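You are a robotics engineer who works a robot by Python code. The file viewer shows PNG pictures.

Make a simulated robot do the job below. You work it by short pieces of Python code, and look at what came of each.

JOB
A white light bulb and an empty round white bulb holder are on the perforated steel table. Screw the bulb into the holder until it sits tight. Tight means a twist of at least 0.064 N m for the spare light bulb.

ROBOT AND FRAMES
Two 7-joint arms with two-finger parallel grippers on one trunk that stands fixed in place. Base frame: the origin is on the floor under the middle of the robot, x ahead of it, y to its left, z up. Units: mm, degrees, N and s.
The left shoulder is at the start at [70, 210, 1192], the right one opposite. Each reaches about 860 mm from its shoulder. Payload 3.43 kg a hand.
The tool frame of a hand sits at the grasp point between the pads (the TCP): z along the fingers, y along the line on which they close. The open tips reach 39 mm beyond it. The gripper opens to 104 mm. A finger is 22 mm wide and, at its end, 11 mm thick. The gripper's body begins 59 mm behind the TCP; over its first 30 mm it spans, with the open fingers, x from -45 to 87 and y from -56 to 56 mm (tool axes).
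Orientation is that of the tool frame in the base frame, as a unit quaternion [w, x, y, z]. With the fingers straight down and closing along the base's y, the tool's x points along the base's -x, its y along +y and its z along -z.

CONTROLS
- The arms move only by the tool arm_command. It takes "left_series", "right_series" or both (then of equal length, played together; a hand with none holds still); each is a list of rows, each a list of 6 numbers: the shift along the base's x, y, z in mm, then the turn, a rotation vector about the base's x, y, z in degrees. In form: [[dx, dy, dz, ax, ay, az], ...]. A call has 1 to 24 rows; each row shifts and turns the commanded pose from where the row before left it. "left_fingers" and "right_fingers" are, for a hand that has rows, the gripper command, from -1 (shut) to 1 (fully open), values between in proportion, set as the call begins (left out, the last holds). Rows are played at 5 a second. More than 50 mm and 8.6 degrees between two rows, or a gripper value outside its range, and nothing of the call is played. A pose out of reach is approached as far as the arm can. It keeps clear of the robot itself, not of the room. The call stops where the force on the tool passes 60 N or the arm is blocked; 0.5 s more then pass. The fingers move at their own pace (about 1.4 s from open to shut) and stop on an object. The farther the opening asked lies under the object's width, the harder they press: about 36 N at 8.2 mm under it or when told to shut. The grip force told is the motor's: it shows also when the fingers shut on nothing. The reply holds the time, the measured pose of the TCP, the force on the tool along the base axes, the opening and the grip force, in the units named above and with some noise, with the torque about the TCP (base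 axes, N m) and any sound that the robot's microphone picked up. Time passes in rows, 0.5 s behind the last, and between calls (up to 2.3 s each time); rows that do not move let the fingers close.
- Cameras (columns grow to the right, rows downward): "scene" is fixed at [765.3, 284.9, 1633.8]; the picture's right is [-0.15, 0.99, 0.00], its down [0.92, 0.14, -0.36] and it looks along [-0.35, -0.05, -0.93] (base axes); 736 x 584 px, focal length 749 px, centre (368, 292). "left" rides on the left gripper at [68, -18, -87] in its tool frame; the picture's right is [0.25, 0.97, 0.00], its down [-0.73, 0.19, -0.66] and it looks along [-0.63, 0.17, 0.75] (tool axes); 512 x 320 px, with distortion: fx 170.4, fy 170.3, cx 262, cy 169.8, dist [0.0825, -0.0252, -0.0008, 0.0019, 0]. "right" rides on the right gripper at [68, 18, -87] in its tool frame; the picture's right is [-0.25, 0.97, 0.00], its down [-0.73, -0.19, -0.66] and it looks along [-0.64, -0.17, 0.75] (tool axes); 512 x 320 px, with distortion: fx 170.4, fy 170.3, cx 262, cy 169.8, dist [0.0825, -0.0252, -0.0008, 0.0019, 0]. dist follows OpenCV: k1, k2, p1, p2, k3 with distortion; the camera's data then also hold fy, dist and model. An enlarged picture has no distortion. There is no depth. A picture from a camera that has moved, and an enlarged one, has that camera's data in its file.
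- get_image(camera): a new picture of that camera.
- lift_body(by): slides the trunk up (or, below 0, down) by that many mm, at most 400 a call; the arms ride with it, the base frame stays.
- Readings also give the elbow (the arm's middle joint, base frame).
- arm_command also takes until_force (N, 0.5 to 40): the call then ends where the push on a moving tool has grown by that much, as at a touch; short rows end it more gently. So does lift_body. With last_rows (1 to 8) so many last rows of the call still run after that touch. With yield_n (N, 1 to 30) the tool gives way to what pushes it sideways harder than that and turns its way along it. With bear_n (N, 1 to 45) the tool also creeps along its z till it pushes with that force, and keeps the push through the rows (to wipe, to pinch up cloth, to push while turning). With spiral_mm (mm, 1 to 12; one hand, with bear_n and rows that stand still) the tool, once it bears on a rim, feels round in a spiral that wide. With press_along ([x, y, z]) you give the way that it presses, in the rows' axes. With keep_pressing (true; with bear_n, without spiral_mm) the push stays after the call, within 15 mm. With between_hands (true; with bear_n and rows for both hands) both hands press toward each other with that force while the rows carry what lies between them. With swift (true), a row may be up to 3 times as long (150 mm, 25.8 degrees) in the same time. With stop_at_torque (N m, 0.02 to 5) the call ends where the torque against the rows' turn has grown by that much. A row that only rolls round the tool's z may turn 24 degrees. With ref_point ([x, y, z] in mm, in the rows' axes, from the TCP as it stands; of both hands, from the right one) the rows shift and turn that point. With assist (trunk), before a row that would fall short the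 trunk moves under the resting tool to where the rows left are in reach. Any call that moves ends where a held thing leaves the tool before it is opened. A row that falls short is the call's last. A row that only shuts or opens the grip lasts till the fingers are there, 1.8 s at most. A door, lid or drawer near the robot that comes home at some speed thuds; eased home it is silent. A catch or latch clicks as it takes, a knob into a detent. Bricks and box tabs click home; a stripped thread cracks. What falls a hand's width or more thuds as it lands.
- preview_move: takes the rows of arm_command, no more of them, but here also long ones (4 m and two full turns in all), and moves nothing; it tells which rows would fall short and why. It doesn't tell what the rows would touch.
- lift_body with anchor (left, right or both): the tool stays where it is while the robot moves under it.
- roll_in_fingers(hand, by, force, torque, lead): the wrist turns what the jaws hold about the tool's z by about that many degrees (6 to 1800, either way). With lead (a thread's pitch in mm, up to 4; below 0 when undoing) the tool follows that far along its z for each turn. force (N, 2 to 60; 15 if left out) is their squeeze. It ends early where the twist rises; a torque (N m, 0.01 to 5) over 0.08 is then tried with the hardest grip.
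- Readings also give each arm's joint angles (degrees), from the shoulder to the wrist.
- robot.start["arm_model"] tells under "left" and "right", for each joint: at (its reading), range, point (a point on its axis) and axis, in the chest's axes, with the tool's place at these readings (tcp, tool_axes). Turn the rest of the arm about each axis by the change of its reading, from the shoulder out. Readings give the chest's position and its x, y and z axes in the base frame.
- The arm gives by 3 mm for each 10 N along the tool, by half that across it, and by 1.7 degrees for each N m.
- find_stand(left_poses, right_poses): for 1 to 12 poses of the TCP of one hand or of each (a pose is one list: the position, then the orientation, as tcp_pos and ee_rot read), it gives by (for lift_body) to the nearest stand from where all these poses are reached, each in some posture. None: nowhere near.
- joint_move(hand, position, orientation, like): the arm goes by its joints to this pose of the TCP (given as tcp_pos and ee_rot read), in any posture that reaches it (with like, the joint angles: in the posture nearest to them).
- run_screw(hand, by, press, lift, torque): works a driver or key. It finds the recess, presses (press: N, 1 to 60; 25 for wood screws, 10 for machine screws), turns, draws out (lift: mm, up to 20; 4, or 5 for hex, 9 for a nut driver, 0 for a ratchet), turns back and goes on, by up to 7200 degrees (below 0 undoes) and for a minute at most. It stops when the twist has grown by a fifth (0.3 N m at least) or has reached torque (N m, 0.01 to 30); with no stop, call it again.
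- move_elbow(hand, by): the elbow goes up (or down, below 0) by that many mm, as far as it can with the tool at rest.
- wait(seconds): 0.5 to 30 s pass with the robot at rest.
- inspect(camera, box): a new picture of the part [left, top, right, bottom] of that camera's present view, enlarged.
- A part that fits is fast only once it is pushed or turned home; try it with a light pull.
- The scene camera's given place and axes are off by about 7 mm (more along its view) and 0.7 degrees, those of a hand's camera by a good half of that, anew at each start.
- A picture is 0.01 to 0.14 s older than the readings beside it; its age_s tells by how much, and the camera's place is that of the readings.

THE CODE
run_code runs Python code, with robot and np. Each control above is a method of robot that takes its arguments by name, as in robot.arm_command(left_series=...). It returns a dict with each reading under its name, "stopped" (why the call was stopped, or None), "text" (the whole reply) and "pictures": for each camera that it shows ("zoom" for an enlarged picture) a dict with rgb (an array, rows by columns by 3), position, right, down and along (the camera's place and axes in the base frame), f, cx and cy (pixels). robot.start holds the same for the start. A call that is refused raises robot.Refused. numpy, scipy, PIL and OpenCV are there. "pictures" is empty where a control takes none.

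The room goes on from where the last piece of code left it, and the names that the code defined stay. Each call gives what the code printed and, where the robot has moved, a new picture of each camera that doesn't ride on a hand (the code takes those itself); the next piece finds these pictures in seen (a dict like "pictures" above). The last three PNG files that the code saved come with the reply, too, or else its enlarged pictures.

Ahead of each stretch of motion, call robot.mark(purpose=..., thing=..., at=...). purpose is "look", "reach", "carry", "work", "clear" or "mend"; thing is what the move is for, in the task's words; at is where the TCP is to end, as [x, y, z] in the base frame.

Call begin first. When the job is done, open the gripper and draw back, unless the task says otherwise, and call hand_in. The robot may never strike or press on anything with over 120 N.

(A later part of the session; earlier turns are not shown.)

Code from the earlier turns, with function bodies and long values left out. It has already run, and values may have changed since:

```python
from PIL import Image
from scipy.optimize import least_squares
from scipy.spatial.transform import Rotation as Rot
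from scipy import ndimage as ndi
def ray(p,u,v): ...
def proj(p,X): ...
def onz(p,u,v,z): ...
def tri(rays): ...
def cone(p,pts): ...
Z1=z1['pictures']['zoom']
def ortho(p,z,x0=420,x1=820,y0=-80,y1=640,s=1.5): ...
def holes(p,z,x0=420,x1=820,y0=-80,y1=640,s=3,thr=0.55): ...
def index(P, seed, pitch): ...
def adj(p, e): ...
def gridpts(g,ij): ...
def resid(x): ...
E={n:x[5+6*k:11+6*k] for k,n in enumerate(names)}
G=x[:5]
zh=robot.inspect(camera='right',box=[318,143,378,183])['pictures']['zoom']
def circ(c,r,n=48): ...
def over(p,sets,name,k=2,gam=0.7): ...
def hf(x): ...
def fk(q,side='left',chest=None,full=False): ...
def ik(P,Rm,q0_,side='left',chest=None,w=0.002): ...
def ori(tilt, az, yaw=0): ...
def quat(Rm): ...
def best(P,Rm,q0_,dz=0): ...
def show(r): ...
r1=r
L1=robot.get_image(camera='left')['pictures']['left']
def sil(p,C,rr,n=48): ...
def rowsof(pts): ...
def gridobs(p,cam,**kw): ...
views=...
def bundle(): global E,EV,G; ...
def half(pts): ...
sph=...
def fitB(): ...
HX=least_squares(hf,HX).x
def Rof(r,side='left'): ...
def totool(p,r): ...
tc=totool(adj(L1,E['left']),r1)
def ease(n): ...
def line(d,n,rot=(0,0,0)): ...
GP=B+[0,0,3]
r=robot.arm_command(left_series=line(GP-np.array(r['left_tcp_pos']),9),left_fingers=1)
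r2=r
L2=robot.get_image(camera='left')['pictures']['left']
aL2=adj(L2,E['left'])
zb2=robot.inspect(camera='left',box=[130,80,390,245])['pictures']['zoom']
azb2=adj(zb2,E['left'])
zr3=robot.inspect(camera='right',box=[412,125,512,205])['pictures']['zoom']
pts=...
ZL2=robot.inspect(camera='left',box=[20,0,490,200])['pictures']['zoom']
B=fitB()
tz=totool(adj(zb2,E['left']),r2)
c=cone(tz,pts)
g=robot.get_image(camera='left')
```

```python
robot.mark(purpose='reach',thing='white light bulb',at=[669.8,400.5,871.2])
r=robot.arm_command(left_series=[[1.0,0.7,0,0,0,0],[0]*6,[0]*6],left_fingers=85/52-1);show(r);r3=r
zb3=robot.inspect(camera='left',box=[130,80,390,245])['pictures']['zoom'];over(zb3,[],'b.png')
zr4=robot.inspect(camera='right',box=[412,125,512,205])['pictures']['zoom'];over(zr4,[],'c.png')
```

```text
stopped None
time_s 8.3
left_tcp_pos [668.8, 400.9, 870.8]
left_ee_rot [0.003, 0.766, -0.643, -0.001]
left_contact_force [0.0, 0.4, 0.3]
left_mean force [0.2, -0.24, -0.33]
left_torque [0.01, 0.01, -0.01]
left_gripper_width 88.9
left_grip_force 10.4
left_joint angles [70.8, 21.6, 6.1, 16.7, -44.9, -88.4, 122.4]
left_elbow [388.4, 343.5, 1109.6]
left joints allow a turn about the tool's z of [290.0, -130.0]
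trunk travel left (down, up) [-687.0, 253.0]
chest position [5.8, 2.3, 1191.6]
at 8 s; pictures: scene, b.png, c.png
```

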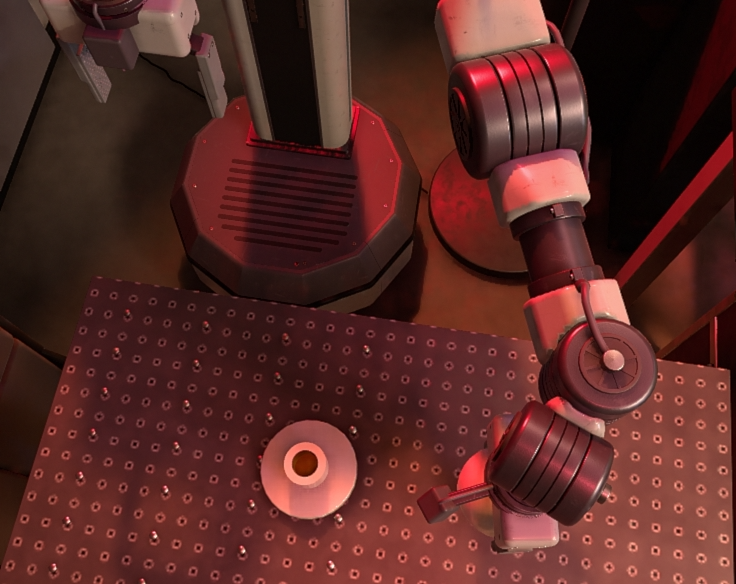

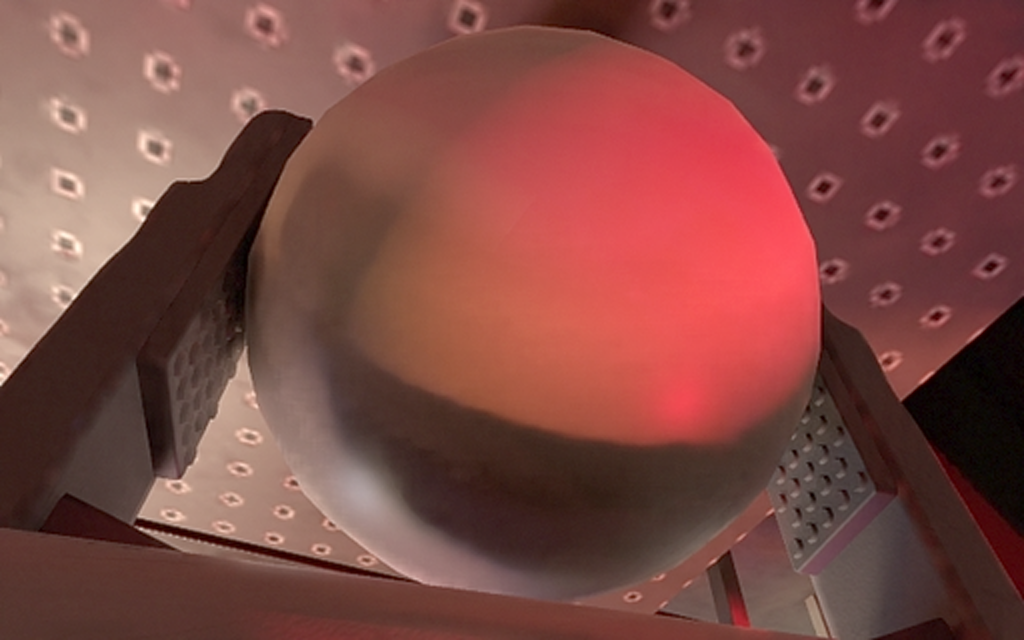

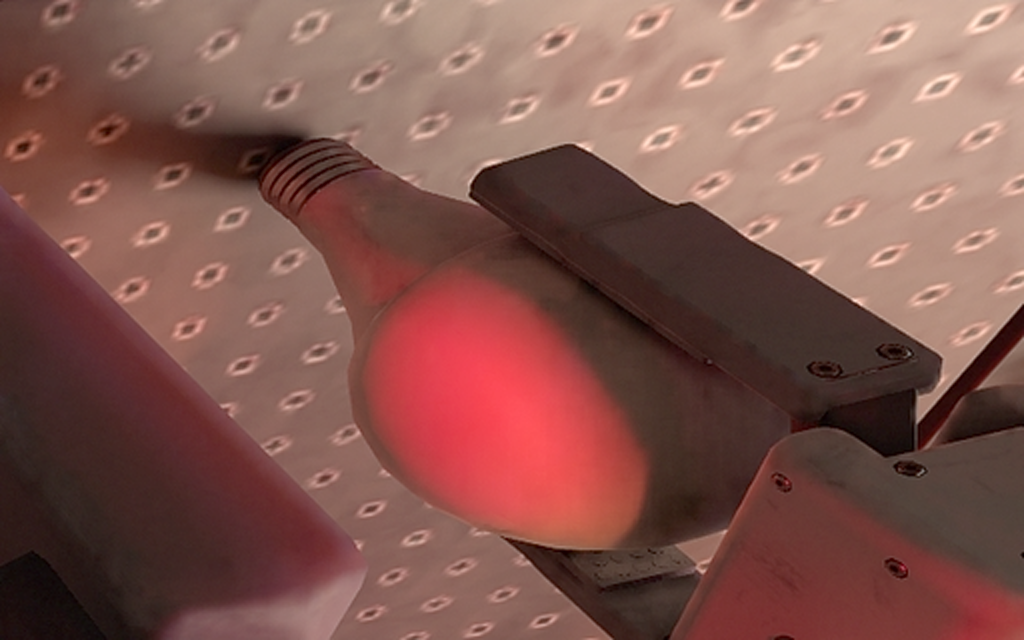

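```python
a1=adj(Z1,E['scene']+EV[0]);ah=adj(zh,E['right']+EV[2]);HX=least_squares(hf,HX).x;print(HX,B,G)
cur=np.array(r['left_tcp_pos'])
dl=np.r_[HX[:2]-B[:2],HX[2]-G[2]+9]
n=14;wz=np.r_[ease(8),np.zeros(n-8)];wl=np.r_[0,0,ease(n-2)]
rows=[[float(dl[0]*a),float(dl[1]*a),float(dl[2]*b),0,0,0] for a,b in zip(wl,wz)]
pv=robot.preview_move(left_series=rows)['text'];print(dl,cur+dl,pv)
if pv.startswith('every'):
    robot.mark(purpose='carry',thing='white light bulb',at=[float(v) for v in cur+dl])
    r=robot.arm_command(left_series=rows);show(r);r4=r
    L4=robot.get_image(camera='left')['pictures']['left']
    ZL4=robot.inspect(camera='left',box=[180,20,380,145])['pictures']['zoom']
    hs=[circ(HX[:3],HX[3]),circ(HX[:3],HX[4]),circ(np.r_[HX[:2],HX[5]],HX[6],96)]
    over(adj(ZL4,E['left']),hs,'a.png')
    zh4=robot.inspect(camera='right',box=[310,140,420,210])['pictures']['zoom'];over(adj(zh4,E['right']),hs,'b.png')
    over(L4,[],'c.png')
```

```text
[665.233 196.938 804.298  23.446  14.746 769.952  53.911] [669.257 401.818 869.264] [492.628 291.016 757.798   0.139  24.963]
[  -4.024 -204.88    55.5  ] [664.776 196.02  926.3  ] every row is in reach
stopped None
time_s 11.5
left_tcp_pos [665.6, 198.4, 928.4]
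left_ee_rot [0.002, 0.766, -0.643, -0.001]
left_contact_force [0.1, 0.0, -0.9]
left_torque [-0.02, -0.01, 0.02]
left_gripper_width 88.9
left_grip_force 10.6
left_joint angles [73.6, 2.2, 24.0, 20.7, -82.8, -112.5, 173.1]
left_elbow [416.5, 235.6, 1120.6]
left joints allow a turn about the tool's z of [350.0, 0.0]
trunk travel left (down, up) [-687.0, 253.0]
chest position [6.3, 0.9, 1192.6]
at 11 s; pictures: scene, a.png, b.png, c.png
```

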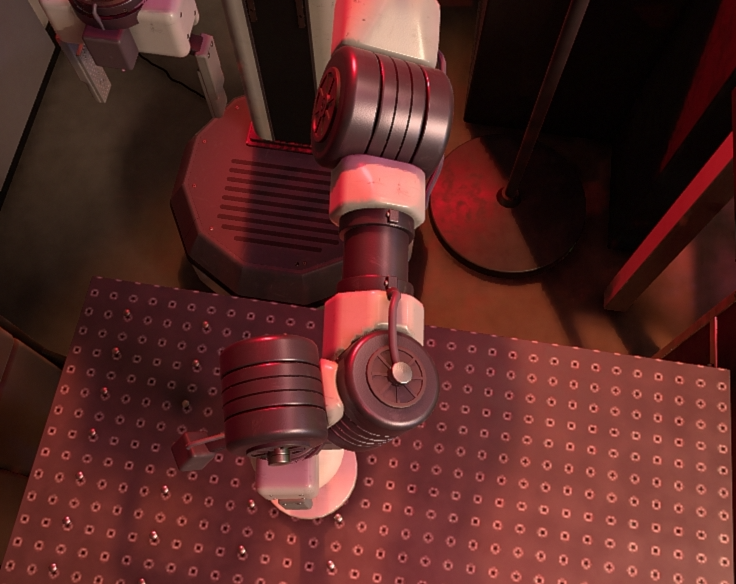

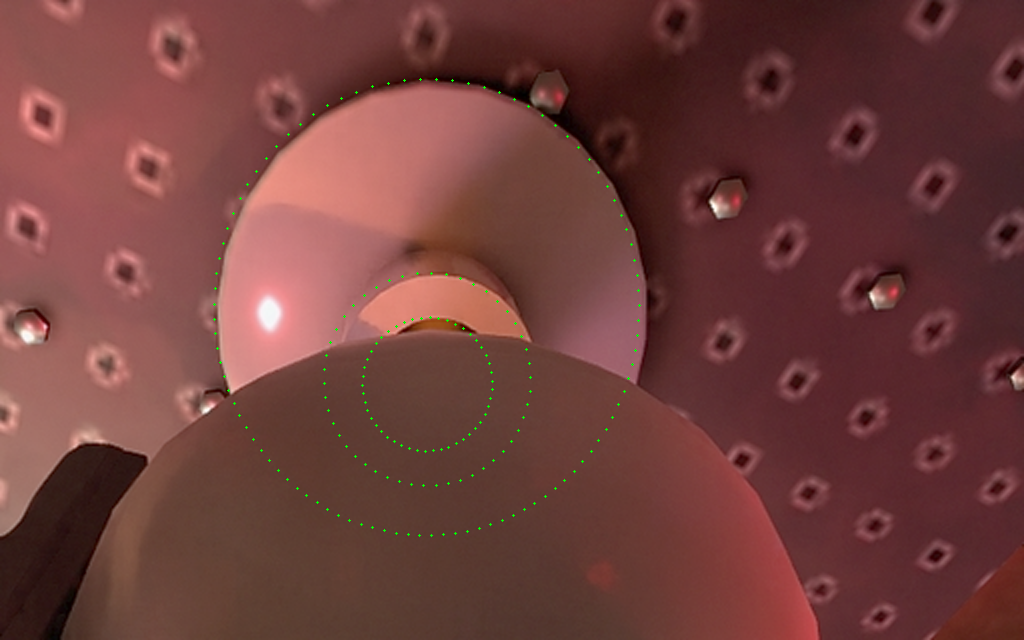

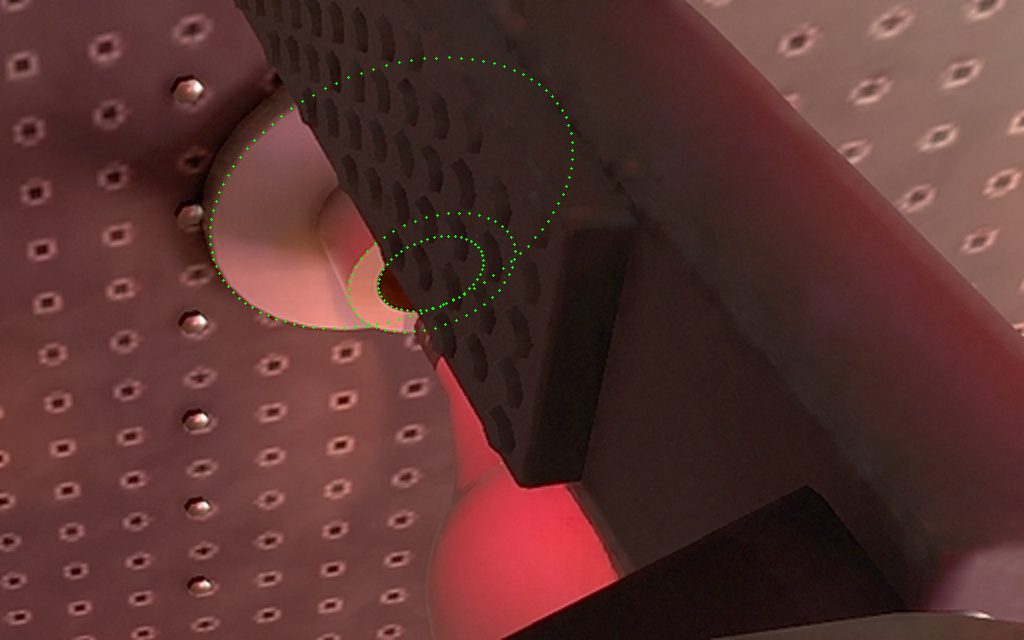

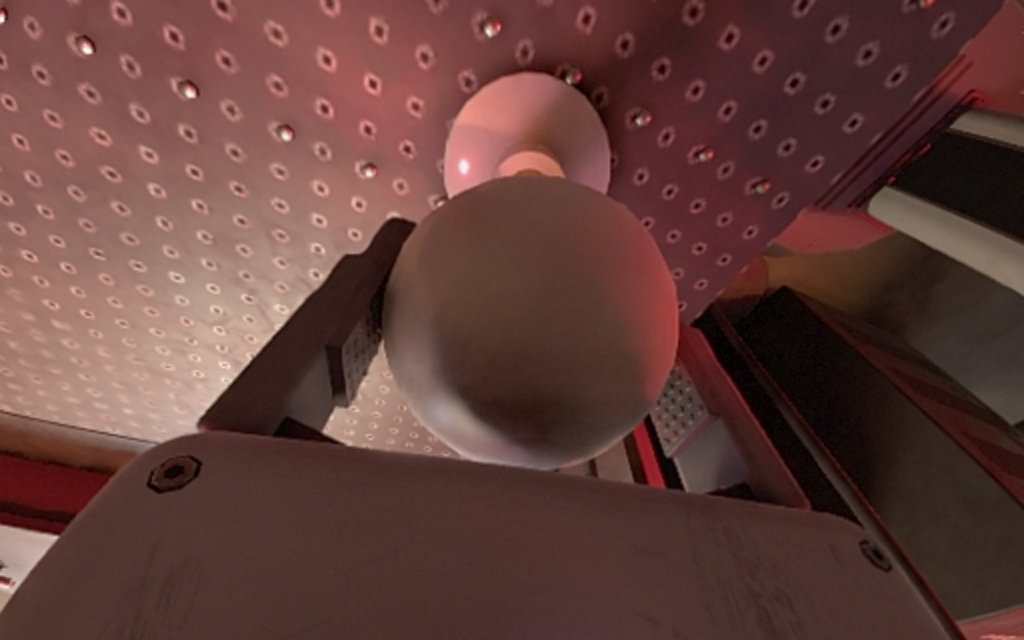

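```python
def pnp(p,cam,**kw):
    p_,ij,uv=gridobs(p,cam,**kw)
    s=least_squares(lambda e:np.r_[((proj(adj(p,E[cam]+e),gridpts(G,ij))-uv)/.4).ravel(),e/np.array([2,2,2,.2,.2,.2])],np.zeros(6));print('pnp',s.x,np.std(s.fun))
    return E[cam]+s.x
def Mof(p): return np.stack([p['right'],p['down'],p['along']],1)
e3=pnp(zb3,'left',x0=470,x1=900,y0=250,y1=650);c3=adj(zb3,e3)
W4=robot.inspect(camera='left',box=[20,0,490,200])['pictures']['zoom']
e4=pnp(W4,'left',x0=470,x1=900,y0=50,y1=500);c4=adj(W4,e4)
def carry(X): return c4['position']+Mof(c4)@Mof(c3).T@(X-c3['position'])
cap=carry(np.r_[B[:2],G[2]]);glo=carry(B);print('cap',cap,'globe',glo,'holder',HX[:3])
a4=adj(ZL4,e4)
over(a4,hs,'a.png')
WR=robot.inspect(camera='right',box=[215,60,470,230])['pictures']['zoom'];eR=pnp(WR,'right')
zh5=robot.inspect(camera='right',box=[330,158,390,198])['pictures']['zoom'];a5=adj(zh5,eR)
over(a5,hs[:2]+[circ(cap+[0,0,h],13.1,24) for h in (8,25)]+[sil(a5,glo,44.5)],'b.png',gam=0.5)
```

```text
28 offset [-0.51 -0.39]
pnp [-0.677  0.741  0.155  0.13  -0.006  0.061] 0.6723398961355684
102 offset [-1.468  0.269]
pnp [-1.078 -0.132 -0.137  0.087 -0.087  0.082] 0.4532232939636398
cap [665.057 198.49  814.507] globe [664.944 198.498 925.973] holder [665.233 196.938 804.298]
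200 offset [-0.069 -0.004]
pnp [-0.02   0.043 -0.105  0.007 -0.007  0.015] 0.31787183434994815
at 11 s; pictures: a.png, b.png
```

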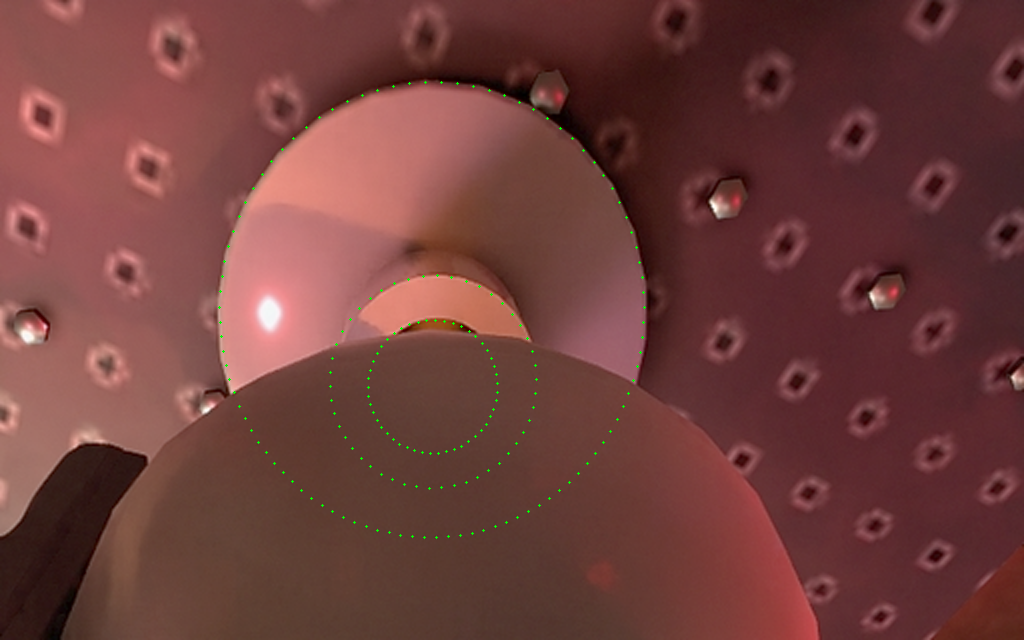

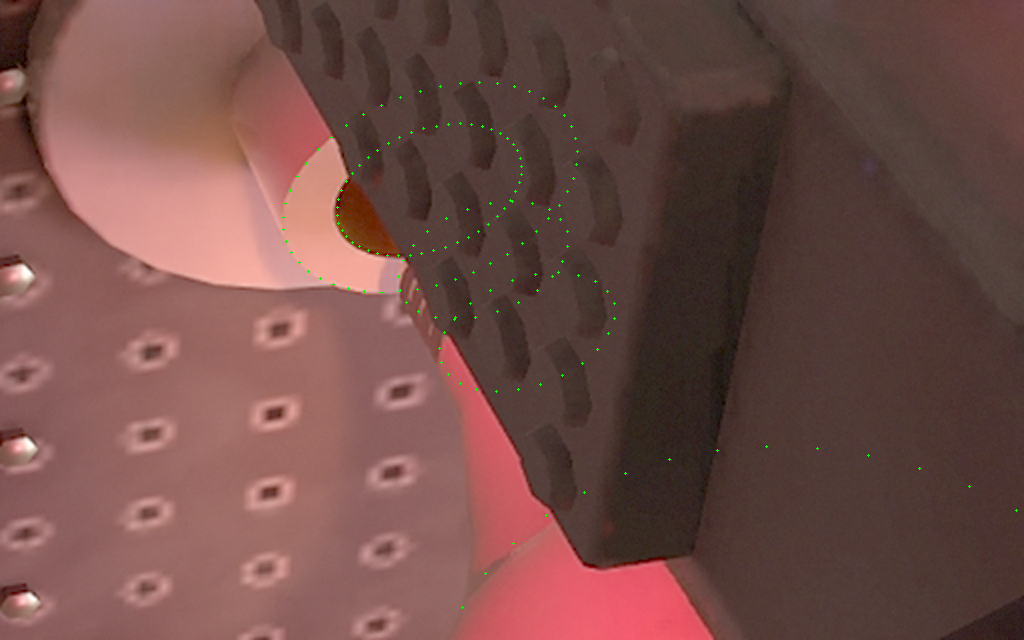

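```python
robot.mark(purpose='carry',thing='white light bulb',at=[665.7,196.9,905.0])
rows=[[0.2,-1.4,-4,0,0,0],[0,0,-4,0,0,0]]+[[0,0,-2,0,0,0]]*12
r=robot.arm_command(left_series=rows,until_force=3.5);show(r);r5=r
def look():
    global zA,zB_
    zA=robot.inspect(camera='left',box=[130,10,400,245])['pictures']['zoom'];over(adj(zA,e4),hs[2:],'a.png')
    zB_=robot.inspect(camera='right',box=[320,145,400,198])['pictures']['zoom'];over(adj(zB_,eR),hs,'b.png',gam=0.5)
look()
```

```text
stopped stopped in row 14 (left hand): the force on the tool changed by as much as was asked; the commanded pose now lies on the row's line, as far along as the tool got
time_s 15.0
left_tcp_pos [666.3, 195.3, 900.2]
left_ee_rot [0.003, 0.766, -0.643, -0.001]
left_contact_force [-0.4, 0.8, -0.5]
left_torque [-0.01, 0.0, -0.03]
left_gripper_width 88.9
left_grip_force 10.7
left_joint angles [69.3, 2.0, 19.2, 25.6, -77.8, -107.6, 168.4]
left_elbow [410.7, 231.3, 1093.3]
left joints allow a turn about the tool's z of [340.0, -140.0]
trunk travel left (down, up) [-687.0, 253.0]
chest position [6.4, 0.8, 1192.6]
stopped in row 14 (left hand) the force on the tool changed by as much as was asked; the commanded pose now lies on the row's line, as far along as the tool got
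at 15 s; pictures: scene, a.png, b.png
```

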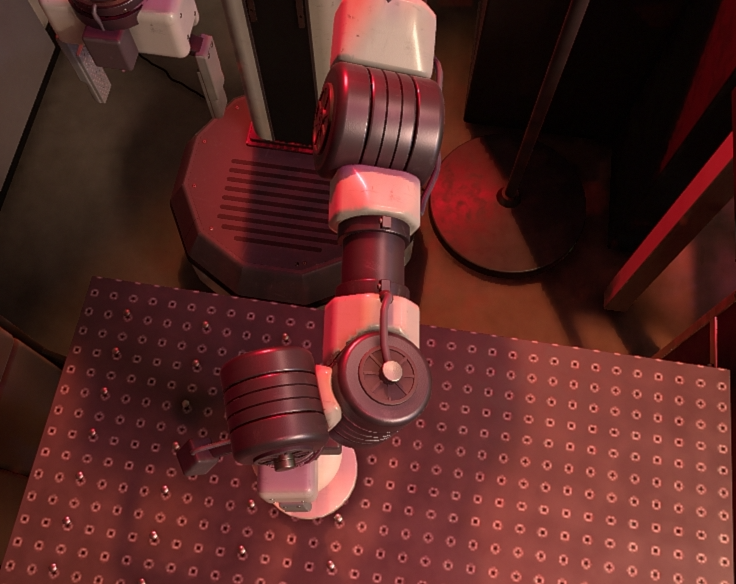

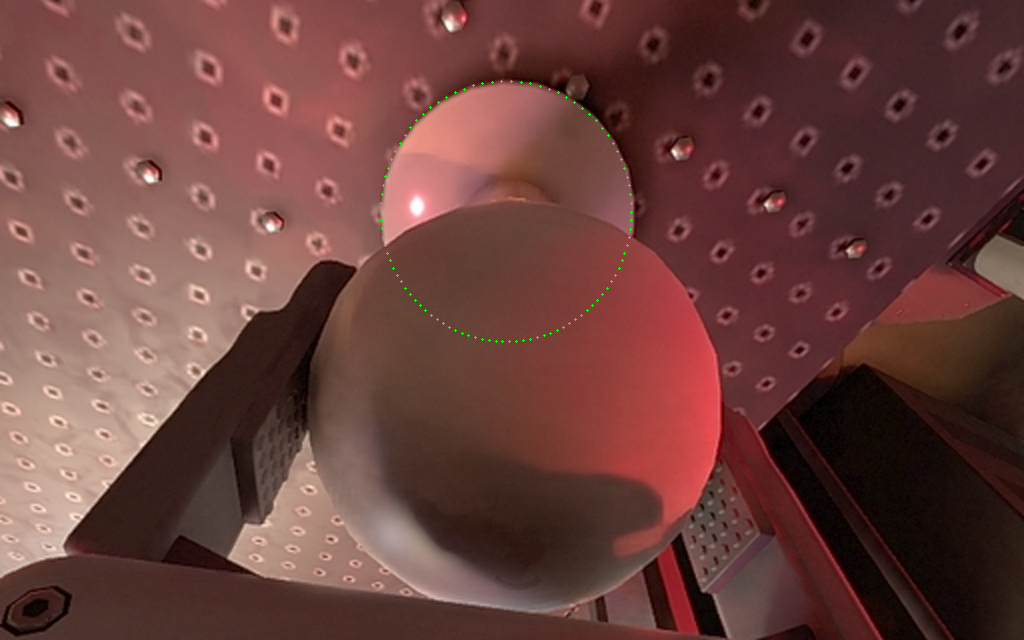

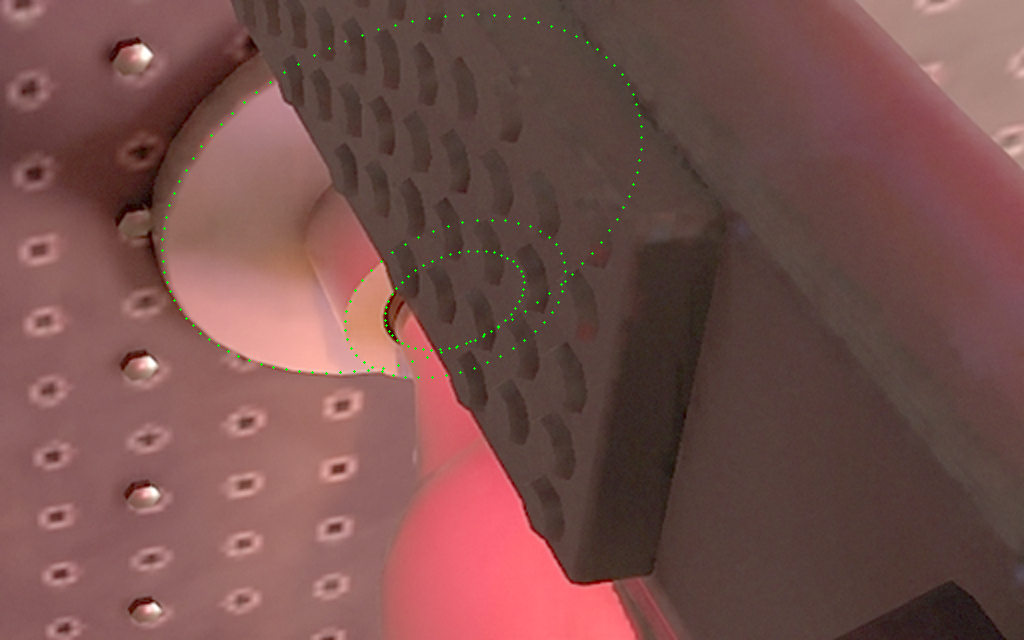

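```python
ref_r=robot.inspect(camera='right',box=[324,148,360,180])['pictures']['zoom']
ref_s=robot.inspect(camera='scene',box=[240,390,390,540])['pictures']['zoom']
robot.mark(purpose='work',thing='white light bulb',at=[665.8,196.7,897.0])
rows=[[-0.4,1.2,0,0,0,-8]]+[[0,0,0,0,0,-15]]*20+[[0,0,0,0,0,-8]]
r=robot.arm_command(left_series=rows,bear_n=4,stop_at_torque=0.09);show(r);r6=r
look()
```

```text
stopped None
time_s 19.8
left_tcp_pos [665.2, 197.6, 895.2]
left_ee_rot [-0.003, 0.951, -0.309, -0.002]
left_contact_force [-0.7, -0.4, 1.4]
left_torque [0.24, -0.03, -0.05]
left_gripper_width 88.9
left_grip_force 10.4
left_joint angles [79.0, 6.4, -13.0, 9.3, -81.2, -76.4, -138.8]
left_elbow [423.3, 243.3, 1154.1]
left joints allow a turn about the tool's z of [30.0, -360.0]
trunk travel left (down, up) [-687.0, 253.0]
chest position [6.3, 0.8, 1192.6]
at 20 s; pictures: scene, a.png, b.png
```

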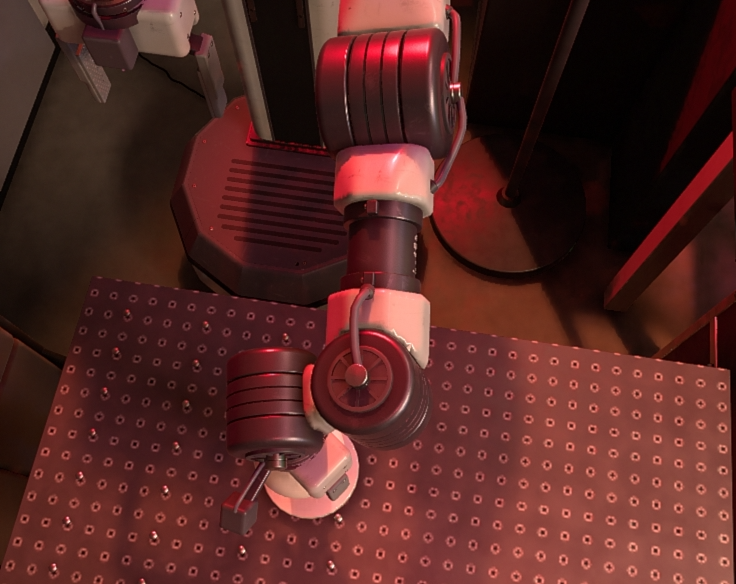

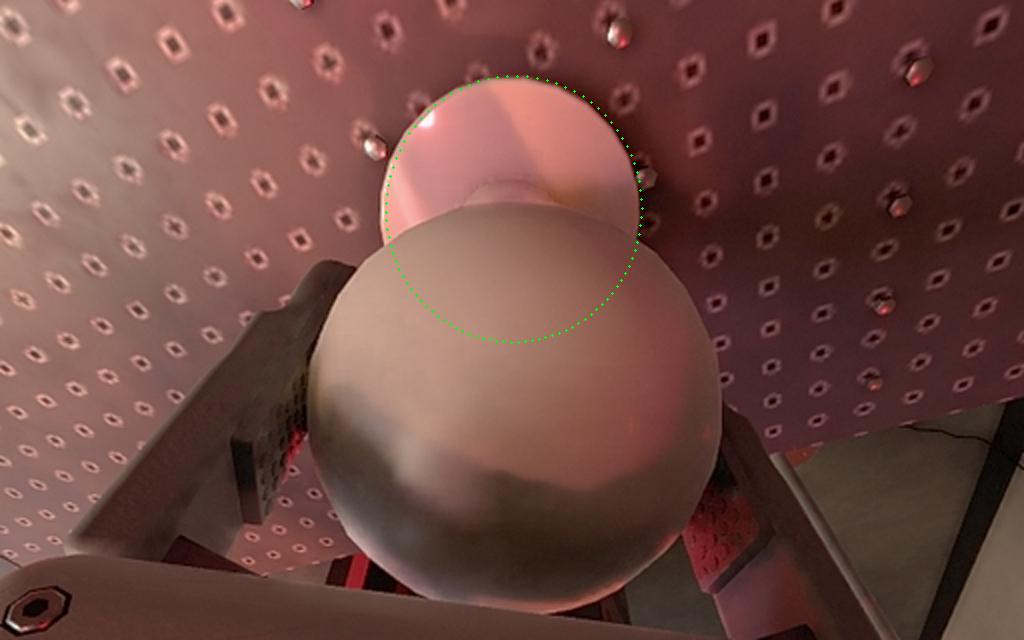

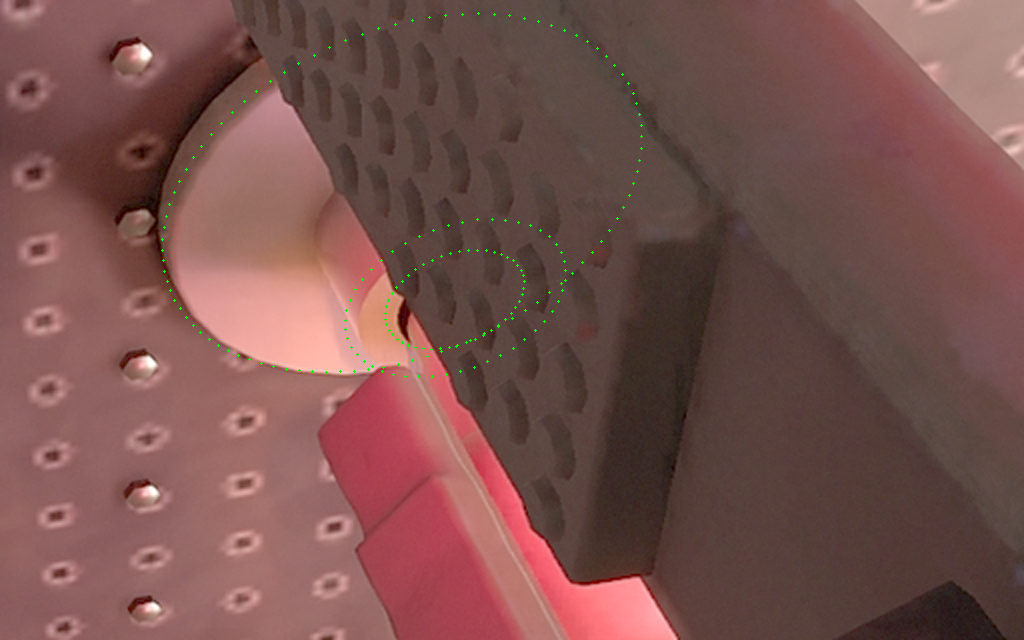

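```python
W6=robot.inspect(camera='left',box=[20,0,490,200])['pictures']['zoom']
e6=pnp(W6,'left',x0=470,x1=900,y0=0,y1=500);c4=adj(W6,e6)
print('cap',carry(np.r_[B[:2],G[2]]),'globe',carry(B))
new_s=robot.inspect(camera='scene',box=[240,390,390,540])['pictures']['zoom']
new_r=robot.inspect(camera='right',box=[324,148,360,180])['pictures']['zoom']
Image.fromarray(np.hstack([ref_s['rgb'],new_s['rgb']])).save('a.png')
Image.fromarray((255*(np.vstack([ref_r['rgb'],new_r['rgb']])/255.)**.6).astype(np.uint8)).resize((1024,1280),Image.BICUBIC).save('b.png')
def rim(p,c,z,a0,a1_,r0=49,r1=60):
    ang=np.radians(np.arange(a0,a1_,0.5));rr=np.arange(r0,r1,0.05)
    P=np.stack([c[0]+np.outer(np.cos(ang),rr),c[1]+np.outer(np.sin(ang),rr),np.full((len(ang),len(rr)),z)],-1)
    uv=proj(p,P.reshape(-1,3));im=p['rgb'].astype(float).sum(2)
    v=ndi.map_coordinates(im,[uv[:,1],uv[:,0]],order=3).reshape(len(ang),-1)
    g=-ndi.gaussian_filter1d(v,5,axis=1,order=1);rad=rr[g.argmax(1)]
    return ang,rad
def rimfit(p,c,z,a0,a1_,ns=(28,),**kw):
    c=np.array(c[:2],float)
    ang,rad=rim(p,c,z,a0,a1_,**kw);P=c+np.stack([rad*np.cos(ang),rad*np.sin(ang)],1)
    s=least_squares(lambda x:np.linalg.norm(P-x[:2],axis=1)-x[2],np.r_[c,54],loss='soft_l1',f_scale=.2)
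    th=np.arctan2(P[:,1]-s.x[1],P[:,0]-s.x[0]);res=np.clip(s.fun,-.4,.4)
    out=[]
    for n in ns:
        f=2*np.mean(res*np.exp(1j*n*th));out.append((n,round(float(abs(f)),3),round(float(np.degrees(np.angle(f))/n),2)))
    return s.x,out
print(rimfit(a1,HX,770,0,360,ns=(24,28,32,36)))
print(rimfit(adj(ref_s,E['scene']+EV[0]),HX,759,-20,110),rimfit(adj(new_s,E['scene']+EV[0]),HX[:2]+[0,2],759,-40,110))
print(rimfit(a4,HX,770,190,360))
Z6=robot.inspect(camera='left',box=[190,10,340,110])['pictures']['zoom'];print(rimfit(adj(Z6,e6),HX[:2]+[0,2],770,245,420));over(Z6,[],'c.png')
```

```text
78 offset [ 0.877 -2.041]
pnp [-1.604  0.282  0.13   0.053  0.291 -0.5  ] 0.5711586011213592
cap [664.546 199.097 782.081] globe [664.548 197.536 893.536]
(array([665.486, 198.563,  54.73 ]), [(24, 0.015, 3.33), (28, 0.104, 0.75), (32, 0.016, -2.91), (36, 0.014, 1.29)])
(array([665.233, 198.56 ,  54.341]), [(28, 0.081, 0.77)]) (array([663.967, 199.289,  55.017]), [(28, 0.122, -0.8)])
(array([664.727, 197.217,  54.296]), [(28, 0.125, 0.9)])
(array([663.811, 199.241,  54.918]), [(28, 0.125, -0.38)])
at 20 s; pictures: a.png, b.png, c.png
```

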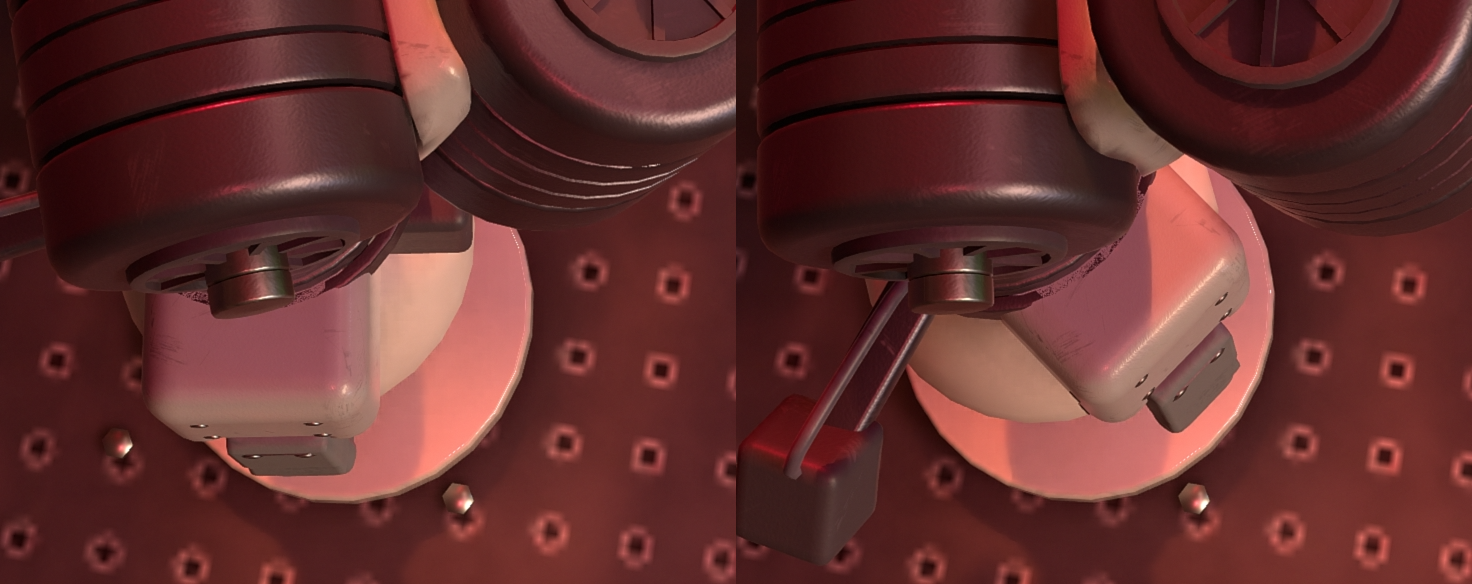

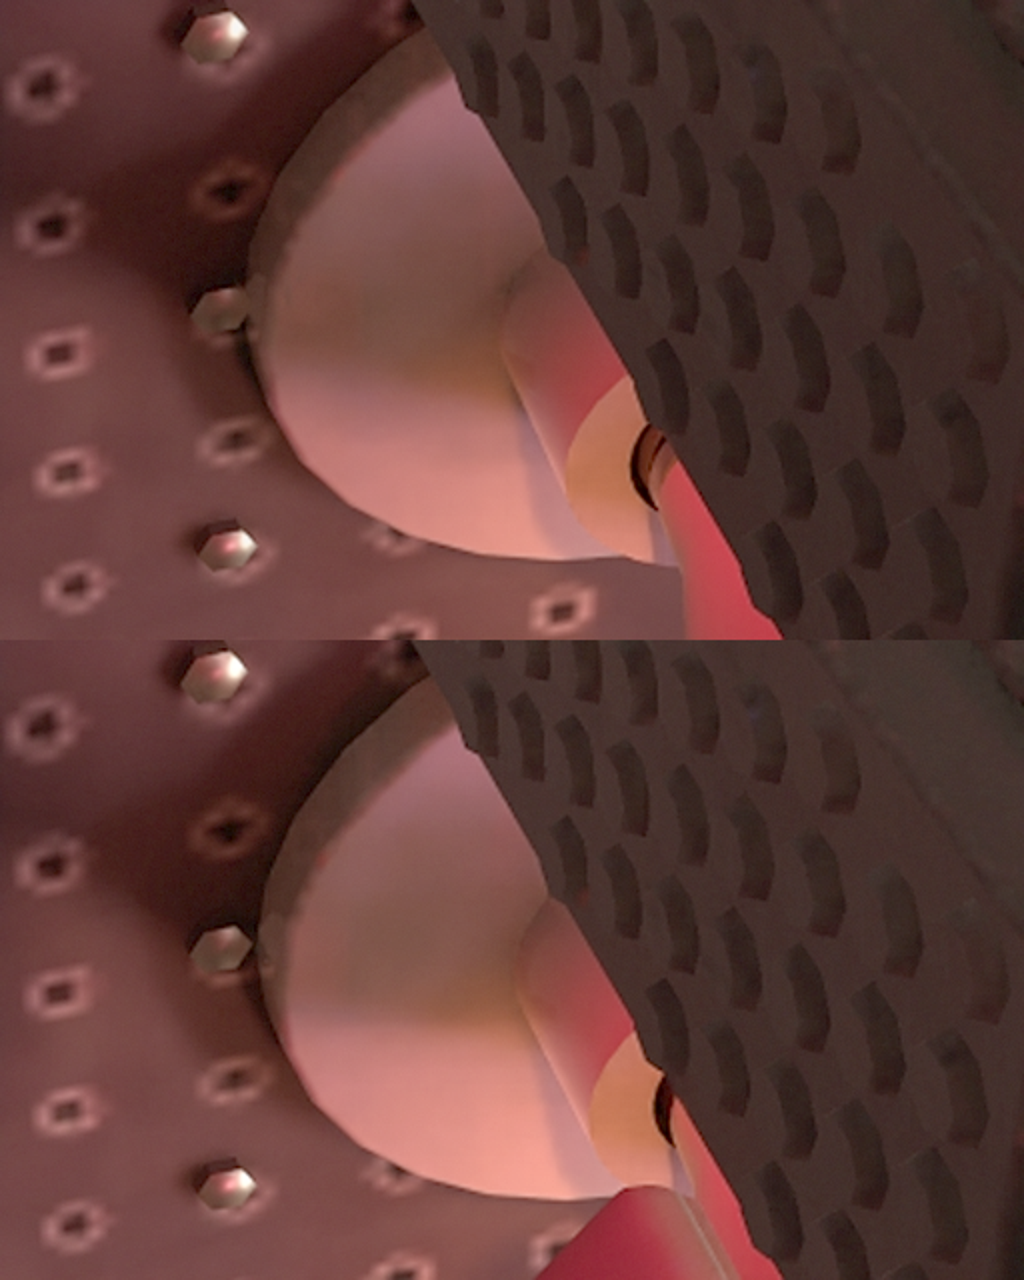

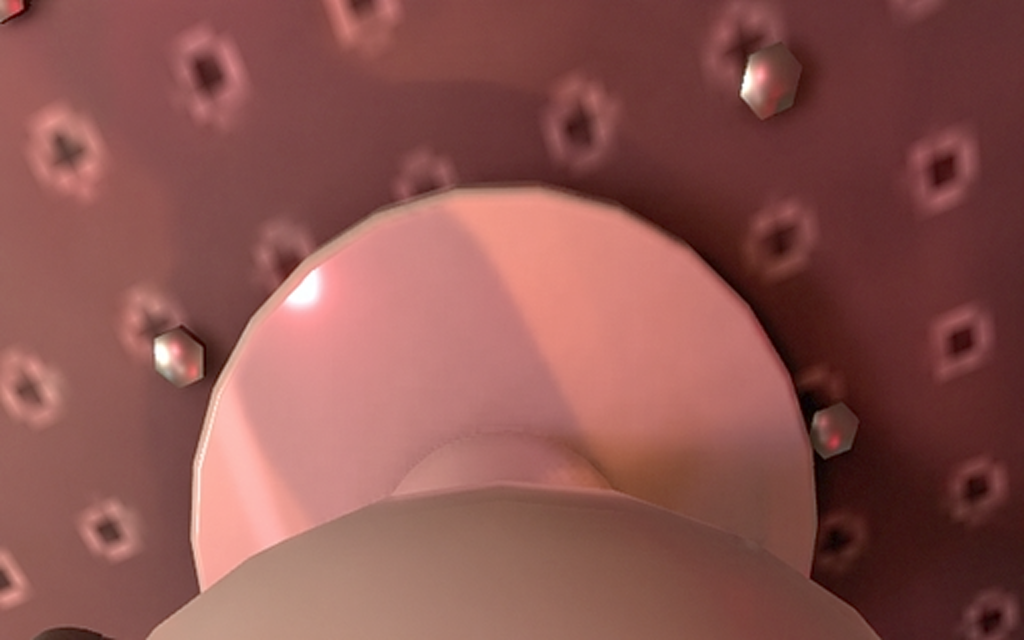

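```python
rows=[[0]*6,[0,0,0,0,0,8]]+[[0,0,0,0,0,23]]*12+[[0,0,0,0,0,12]]
pv=robot.preview_move(left_series=rows)['text'];print(pv)
robot.mark(purpose='work',thing='white light bulb',at=[665.0,197.6,895.5])
r=robot.arm_command(left_series=rows,left_fingers=1);show(r);r7=r
zb7=robot.inspect(camera='left',box=[130,80,390,245])['pictures']['zoom'];over(zb7,[],'c.png')
W7=robot.inspect(camera='left',box=[20,0,490,200])['pictures']['zoom']
e7=pnp(W7,'left',x0=470,x1=900,y0=0,y1=500);c4=adj(W7,e7)
print('cap',carry(np.r_[B[:2],G[2]]),'globe',carry(B))
Z7=robot.inspect(camera='left',box=[190,10,340,110])['pictures']['zoom'];print(rimfit(adj(Z7,e7),HX[:2]+[-1,1],770,180,345))
s7=robot.inspect(camera='scene',box=[240,390,390,540])['pictures']['zoom'];print(rimfit(adj(s7,E['scene']+EV[0]),HX[:2]+[0,2],759,-20,110))
look()
```

```text
every row is in reach
stopped None
time_s 24.6
left_tcp_pos [662.4, 196.2, 895.6]
left_ee_rot [0.001, -0.643, 0.766, 0.001]
left_contact_force [-0.3, 0.1, 0.3]
left_torque [0.01, 0.0, 0.01]
left_gripper_width 103.9
left_grip_force 0.1
left_joint angles [59.6, -3.8, 22.8, 48.3, -56.6, -116.1, 124.8]
left_elbow [391.5, 198.9, 1036.0]
left joints allow a turn about the tool's z of [330.0, -160.0]
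trunk travel left (down, up) [-687.0, 253.0]
chest position [6.1, 0.7, 1193.1]
94 offset [-1.709 -0.822]
pnp [-1.628  1.162 -0.262  0.082 -0.019  0.022] 0.4927302014255796
cap [662.393 197.244 782.615] globe [661.688 196.835 894.078]
(array([663.153, 198.582,  54.1  ]), [(28, 0.092, -1.11)])
(array([663.864, 200.145,  54.357]), [(28, 0.122, -2.22)])
at 25 s; pictures: scene, c.png, a.png, b.png
```

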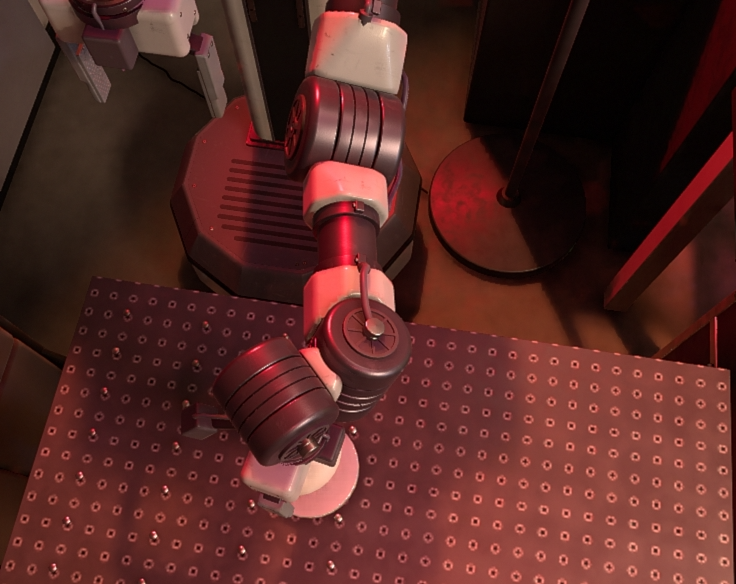

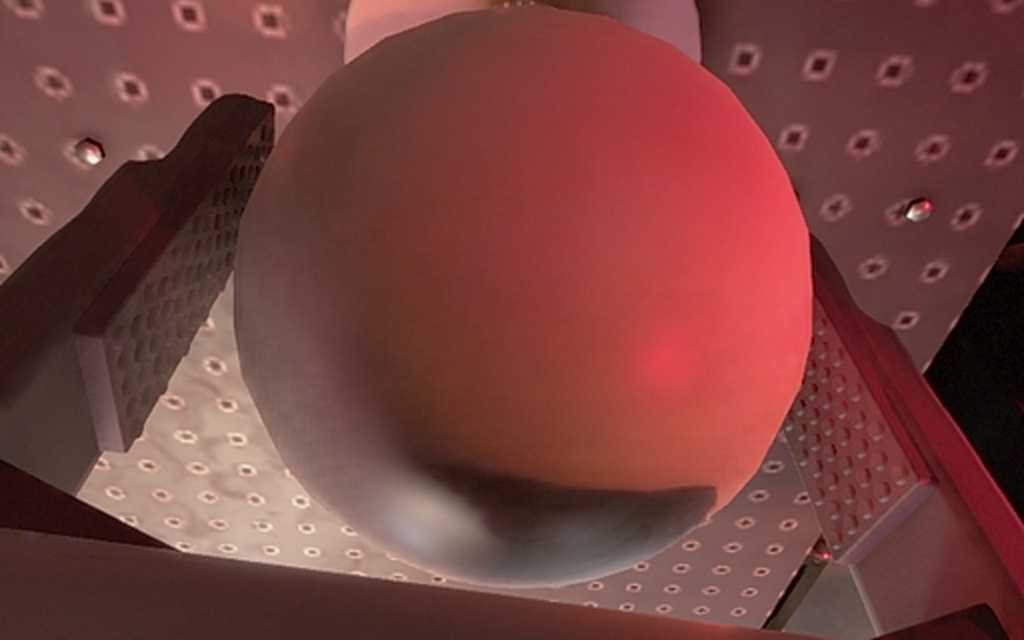

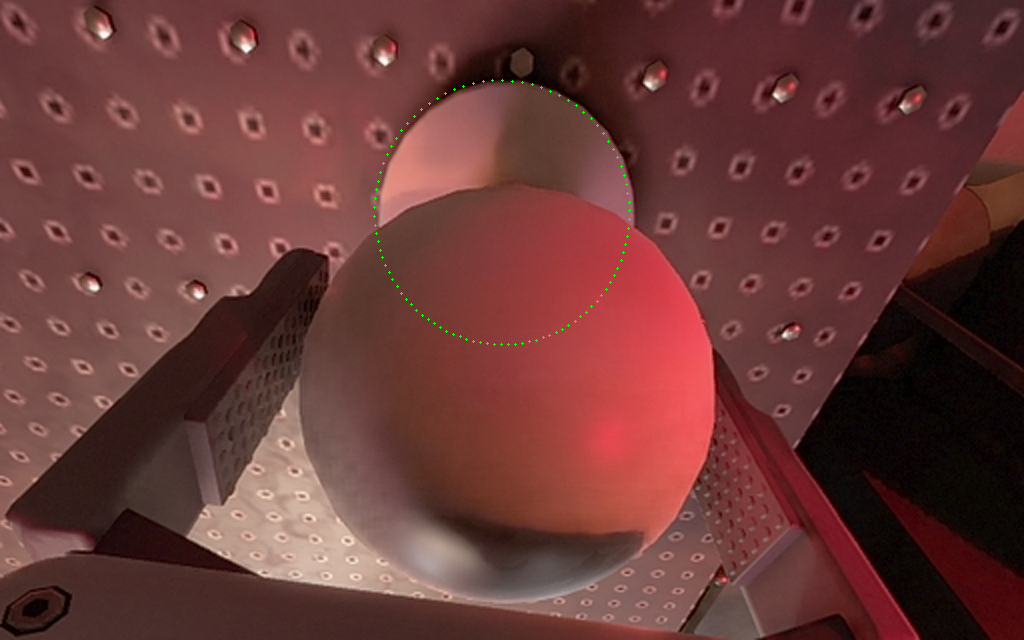

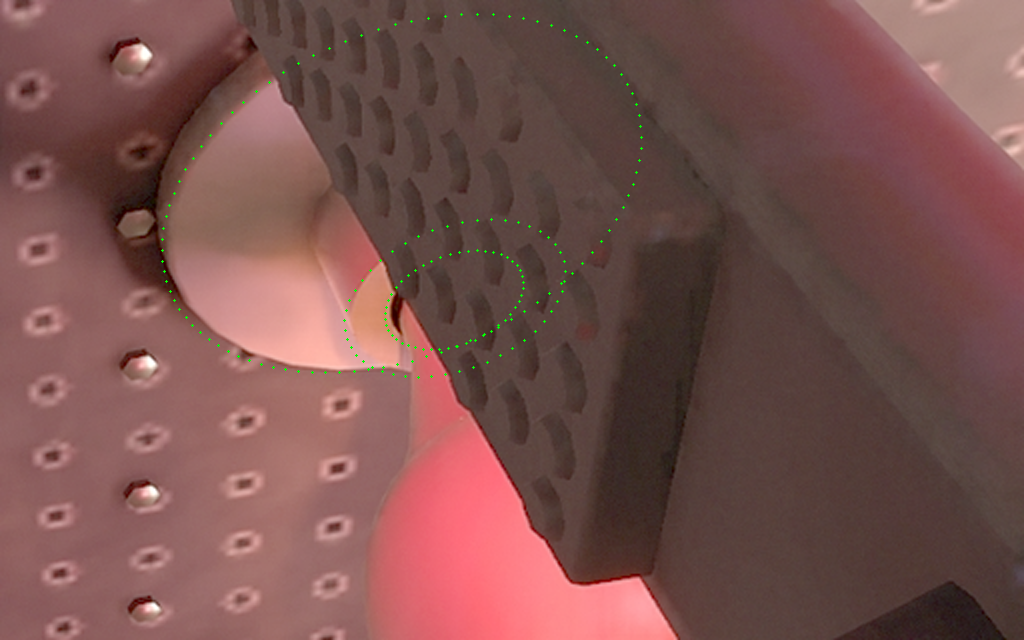

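```python
def edgefit(p,C0,rr=44.5,span=3.0,mask=None,n=120):
    # refine silhouette points of the globe round a guess
    d=C0-p['position'];D=np.linalg.norm(d);d/=D;a=np.cross(d,[0.3,0.1,1]);a/=np.linalg.norm(a);b=np.cross(d,a)
    im=ndi.gaussian_filter(p['rgb'].astype(float),(0.7,0.7,0));out=[]
    for t in np.linspace(0,2*np.pi,n,endpoint=False):
        th=np.arcsin(np.linspace(rr-span,rr+span,121)/D)[:,None]
        uv=proj(p,p['position']+100*(np.cos(th)*d+np.sin(th)*(np.cos(t)*a+np.sin(t)*b)))
        if uv.min()<1 or uv[:,0].max()>im.shape[1]-2 or uv[:,1].max()>im.shape[0]-2: continue
        v=np.stack([ndi.map_coordinates(im[...,c],[uv[:,1],uv[:,0]],order=1) for c in range(3)],1)
        g=np.linalg.norm(ndi.gaussian_filter1d(v,3,axis=0,order=1),axis=1);k=g.argmax()
        if 5<k<115 and (mask is None or mask(*uv[k])): out.append(uv[k])
    return np.array(out)
def spherefit(obs_,C0,rr=44.5):
    def f(C):
        return np.concatenate([np.linalg.norm(np.cross(C-p['position'],ray(p,u[:,0],u[:,1])),axis=1)-rr for p,u in obs_])
    s=least_squares(f,C0,loss='cauchy',f_scale=.2);return s.x,np.median(abs(s.fun))
p7=adj(zb7,e7)
C7,_=spherefit([(p7,half([(234,290),(813,280),(530,587),(345,65),(700,63),(275,145),(290,470),(770,450),(440,15),(610,17)]))],np.array([662,195,893.]));print(C7)
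C7,m=spherefit([(p7,edgefit(p7,C7,span=1.5))],C7);print(C7,m)
p2=adj(zb2,E['left']+EV[4]);C2,m=spherefit([(p2,edgefit(p2,B))],B);print('check on table',C2,m,B)
zg=robot.inspect(camera='right',box=[335,170,410,225])['pictures']['zoom'];pg=adj(zg,eR)
over(pg,[sil(pg,C7,44.5,96)],'a.png')
ps=adj(s7,E['scene']+EV[0]);over(ps,[sil(ps,C7,44.5,96)],'b.png')
```

```text
[663.269 193.41  892.891]
[663.42  193.497 892.948] 0.11392211724272272
check on table [669.498 401.035 869.24 ] 0.16781216182317493 [669.257 401.818 869.264]
at 25 s; pictures: a.png, b.png
```

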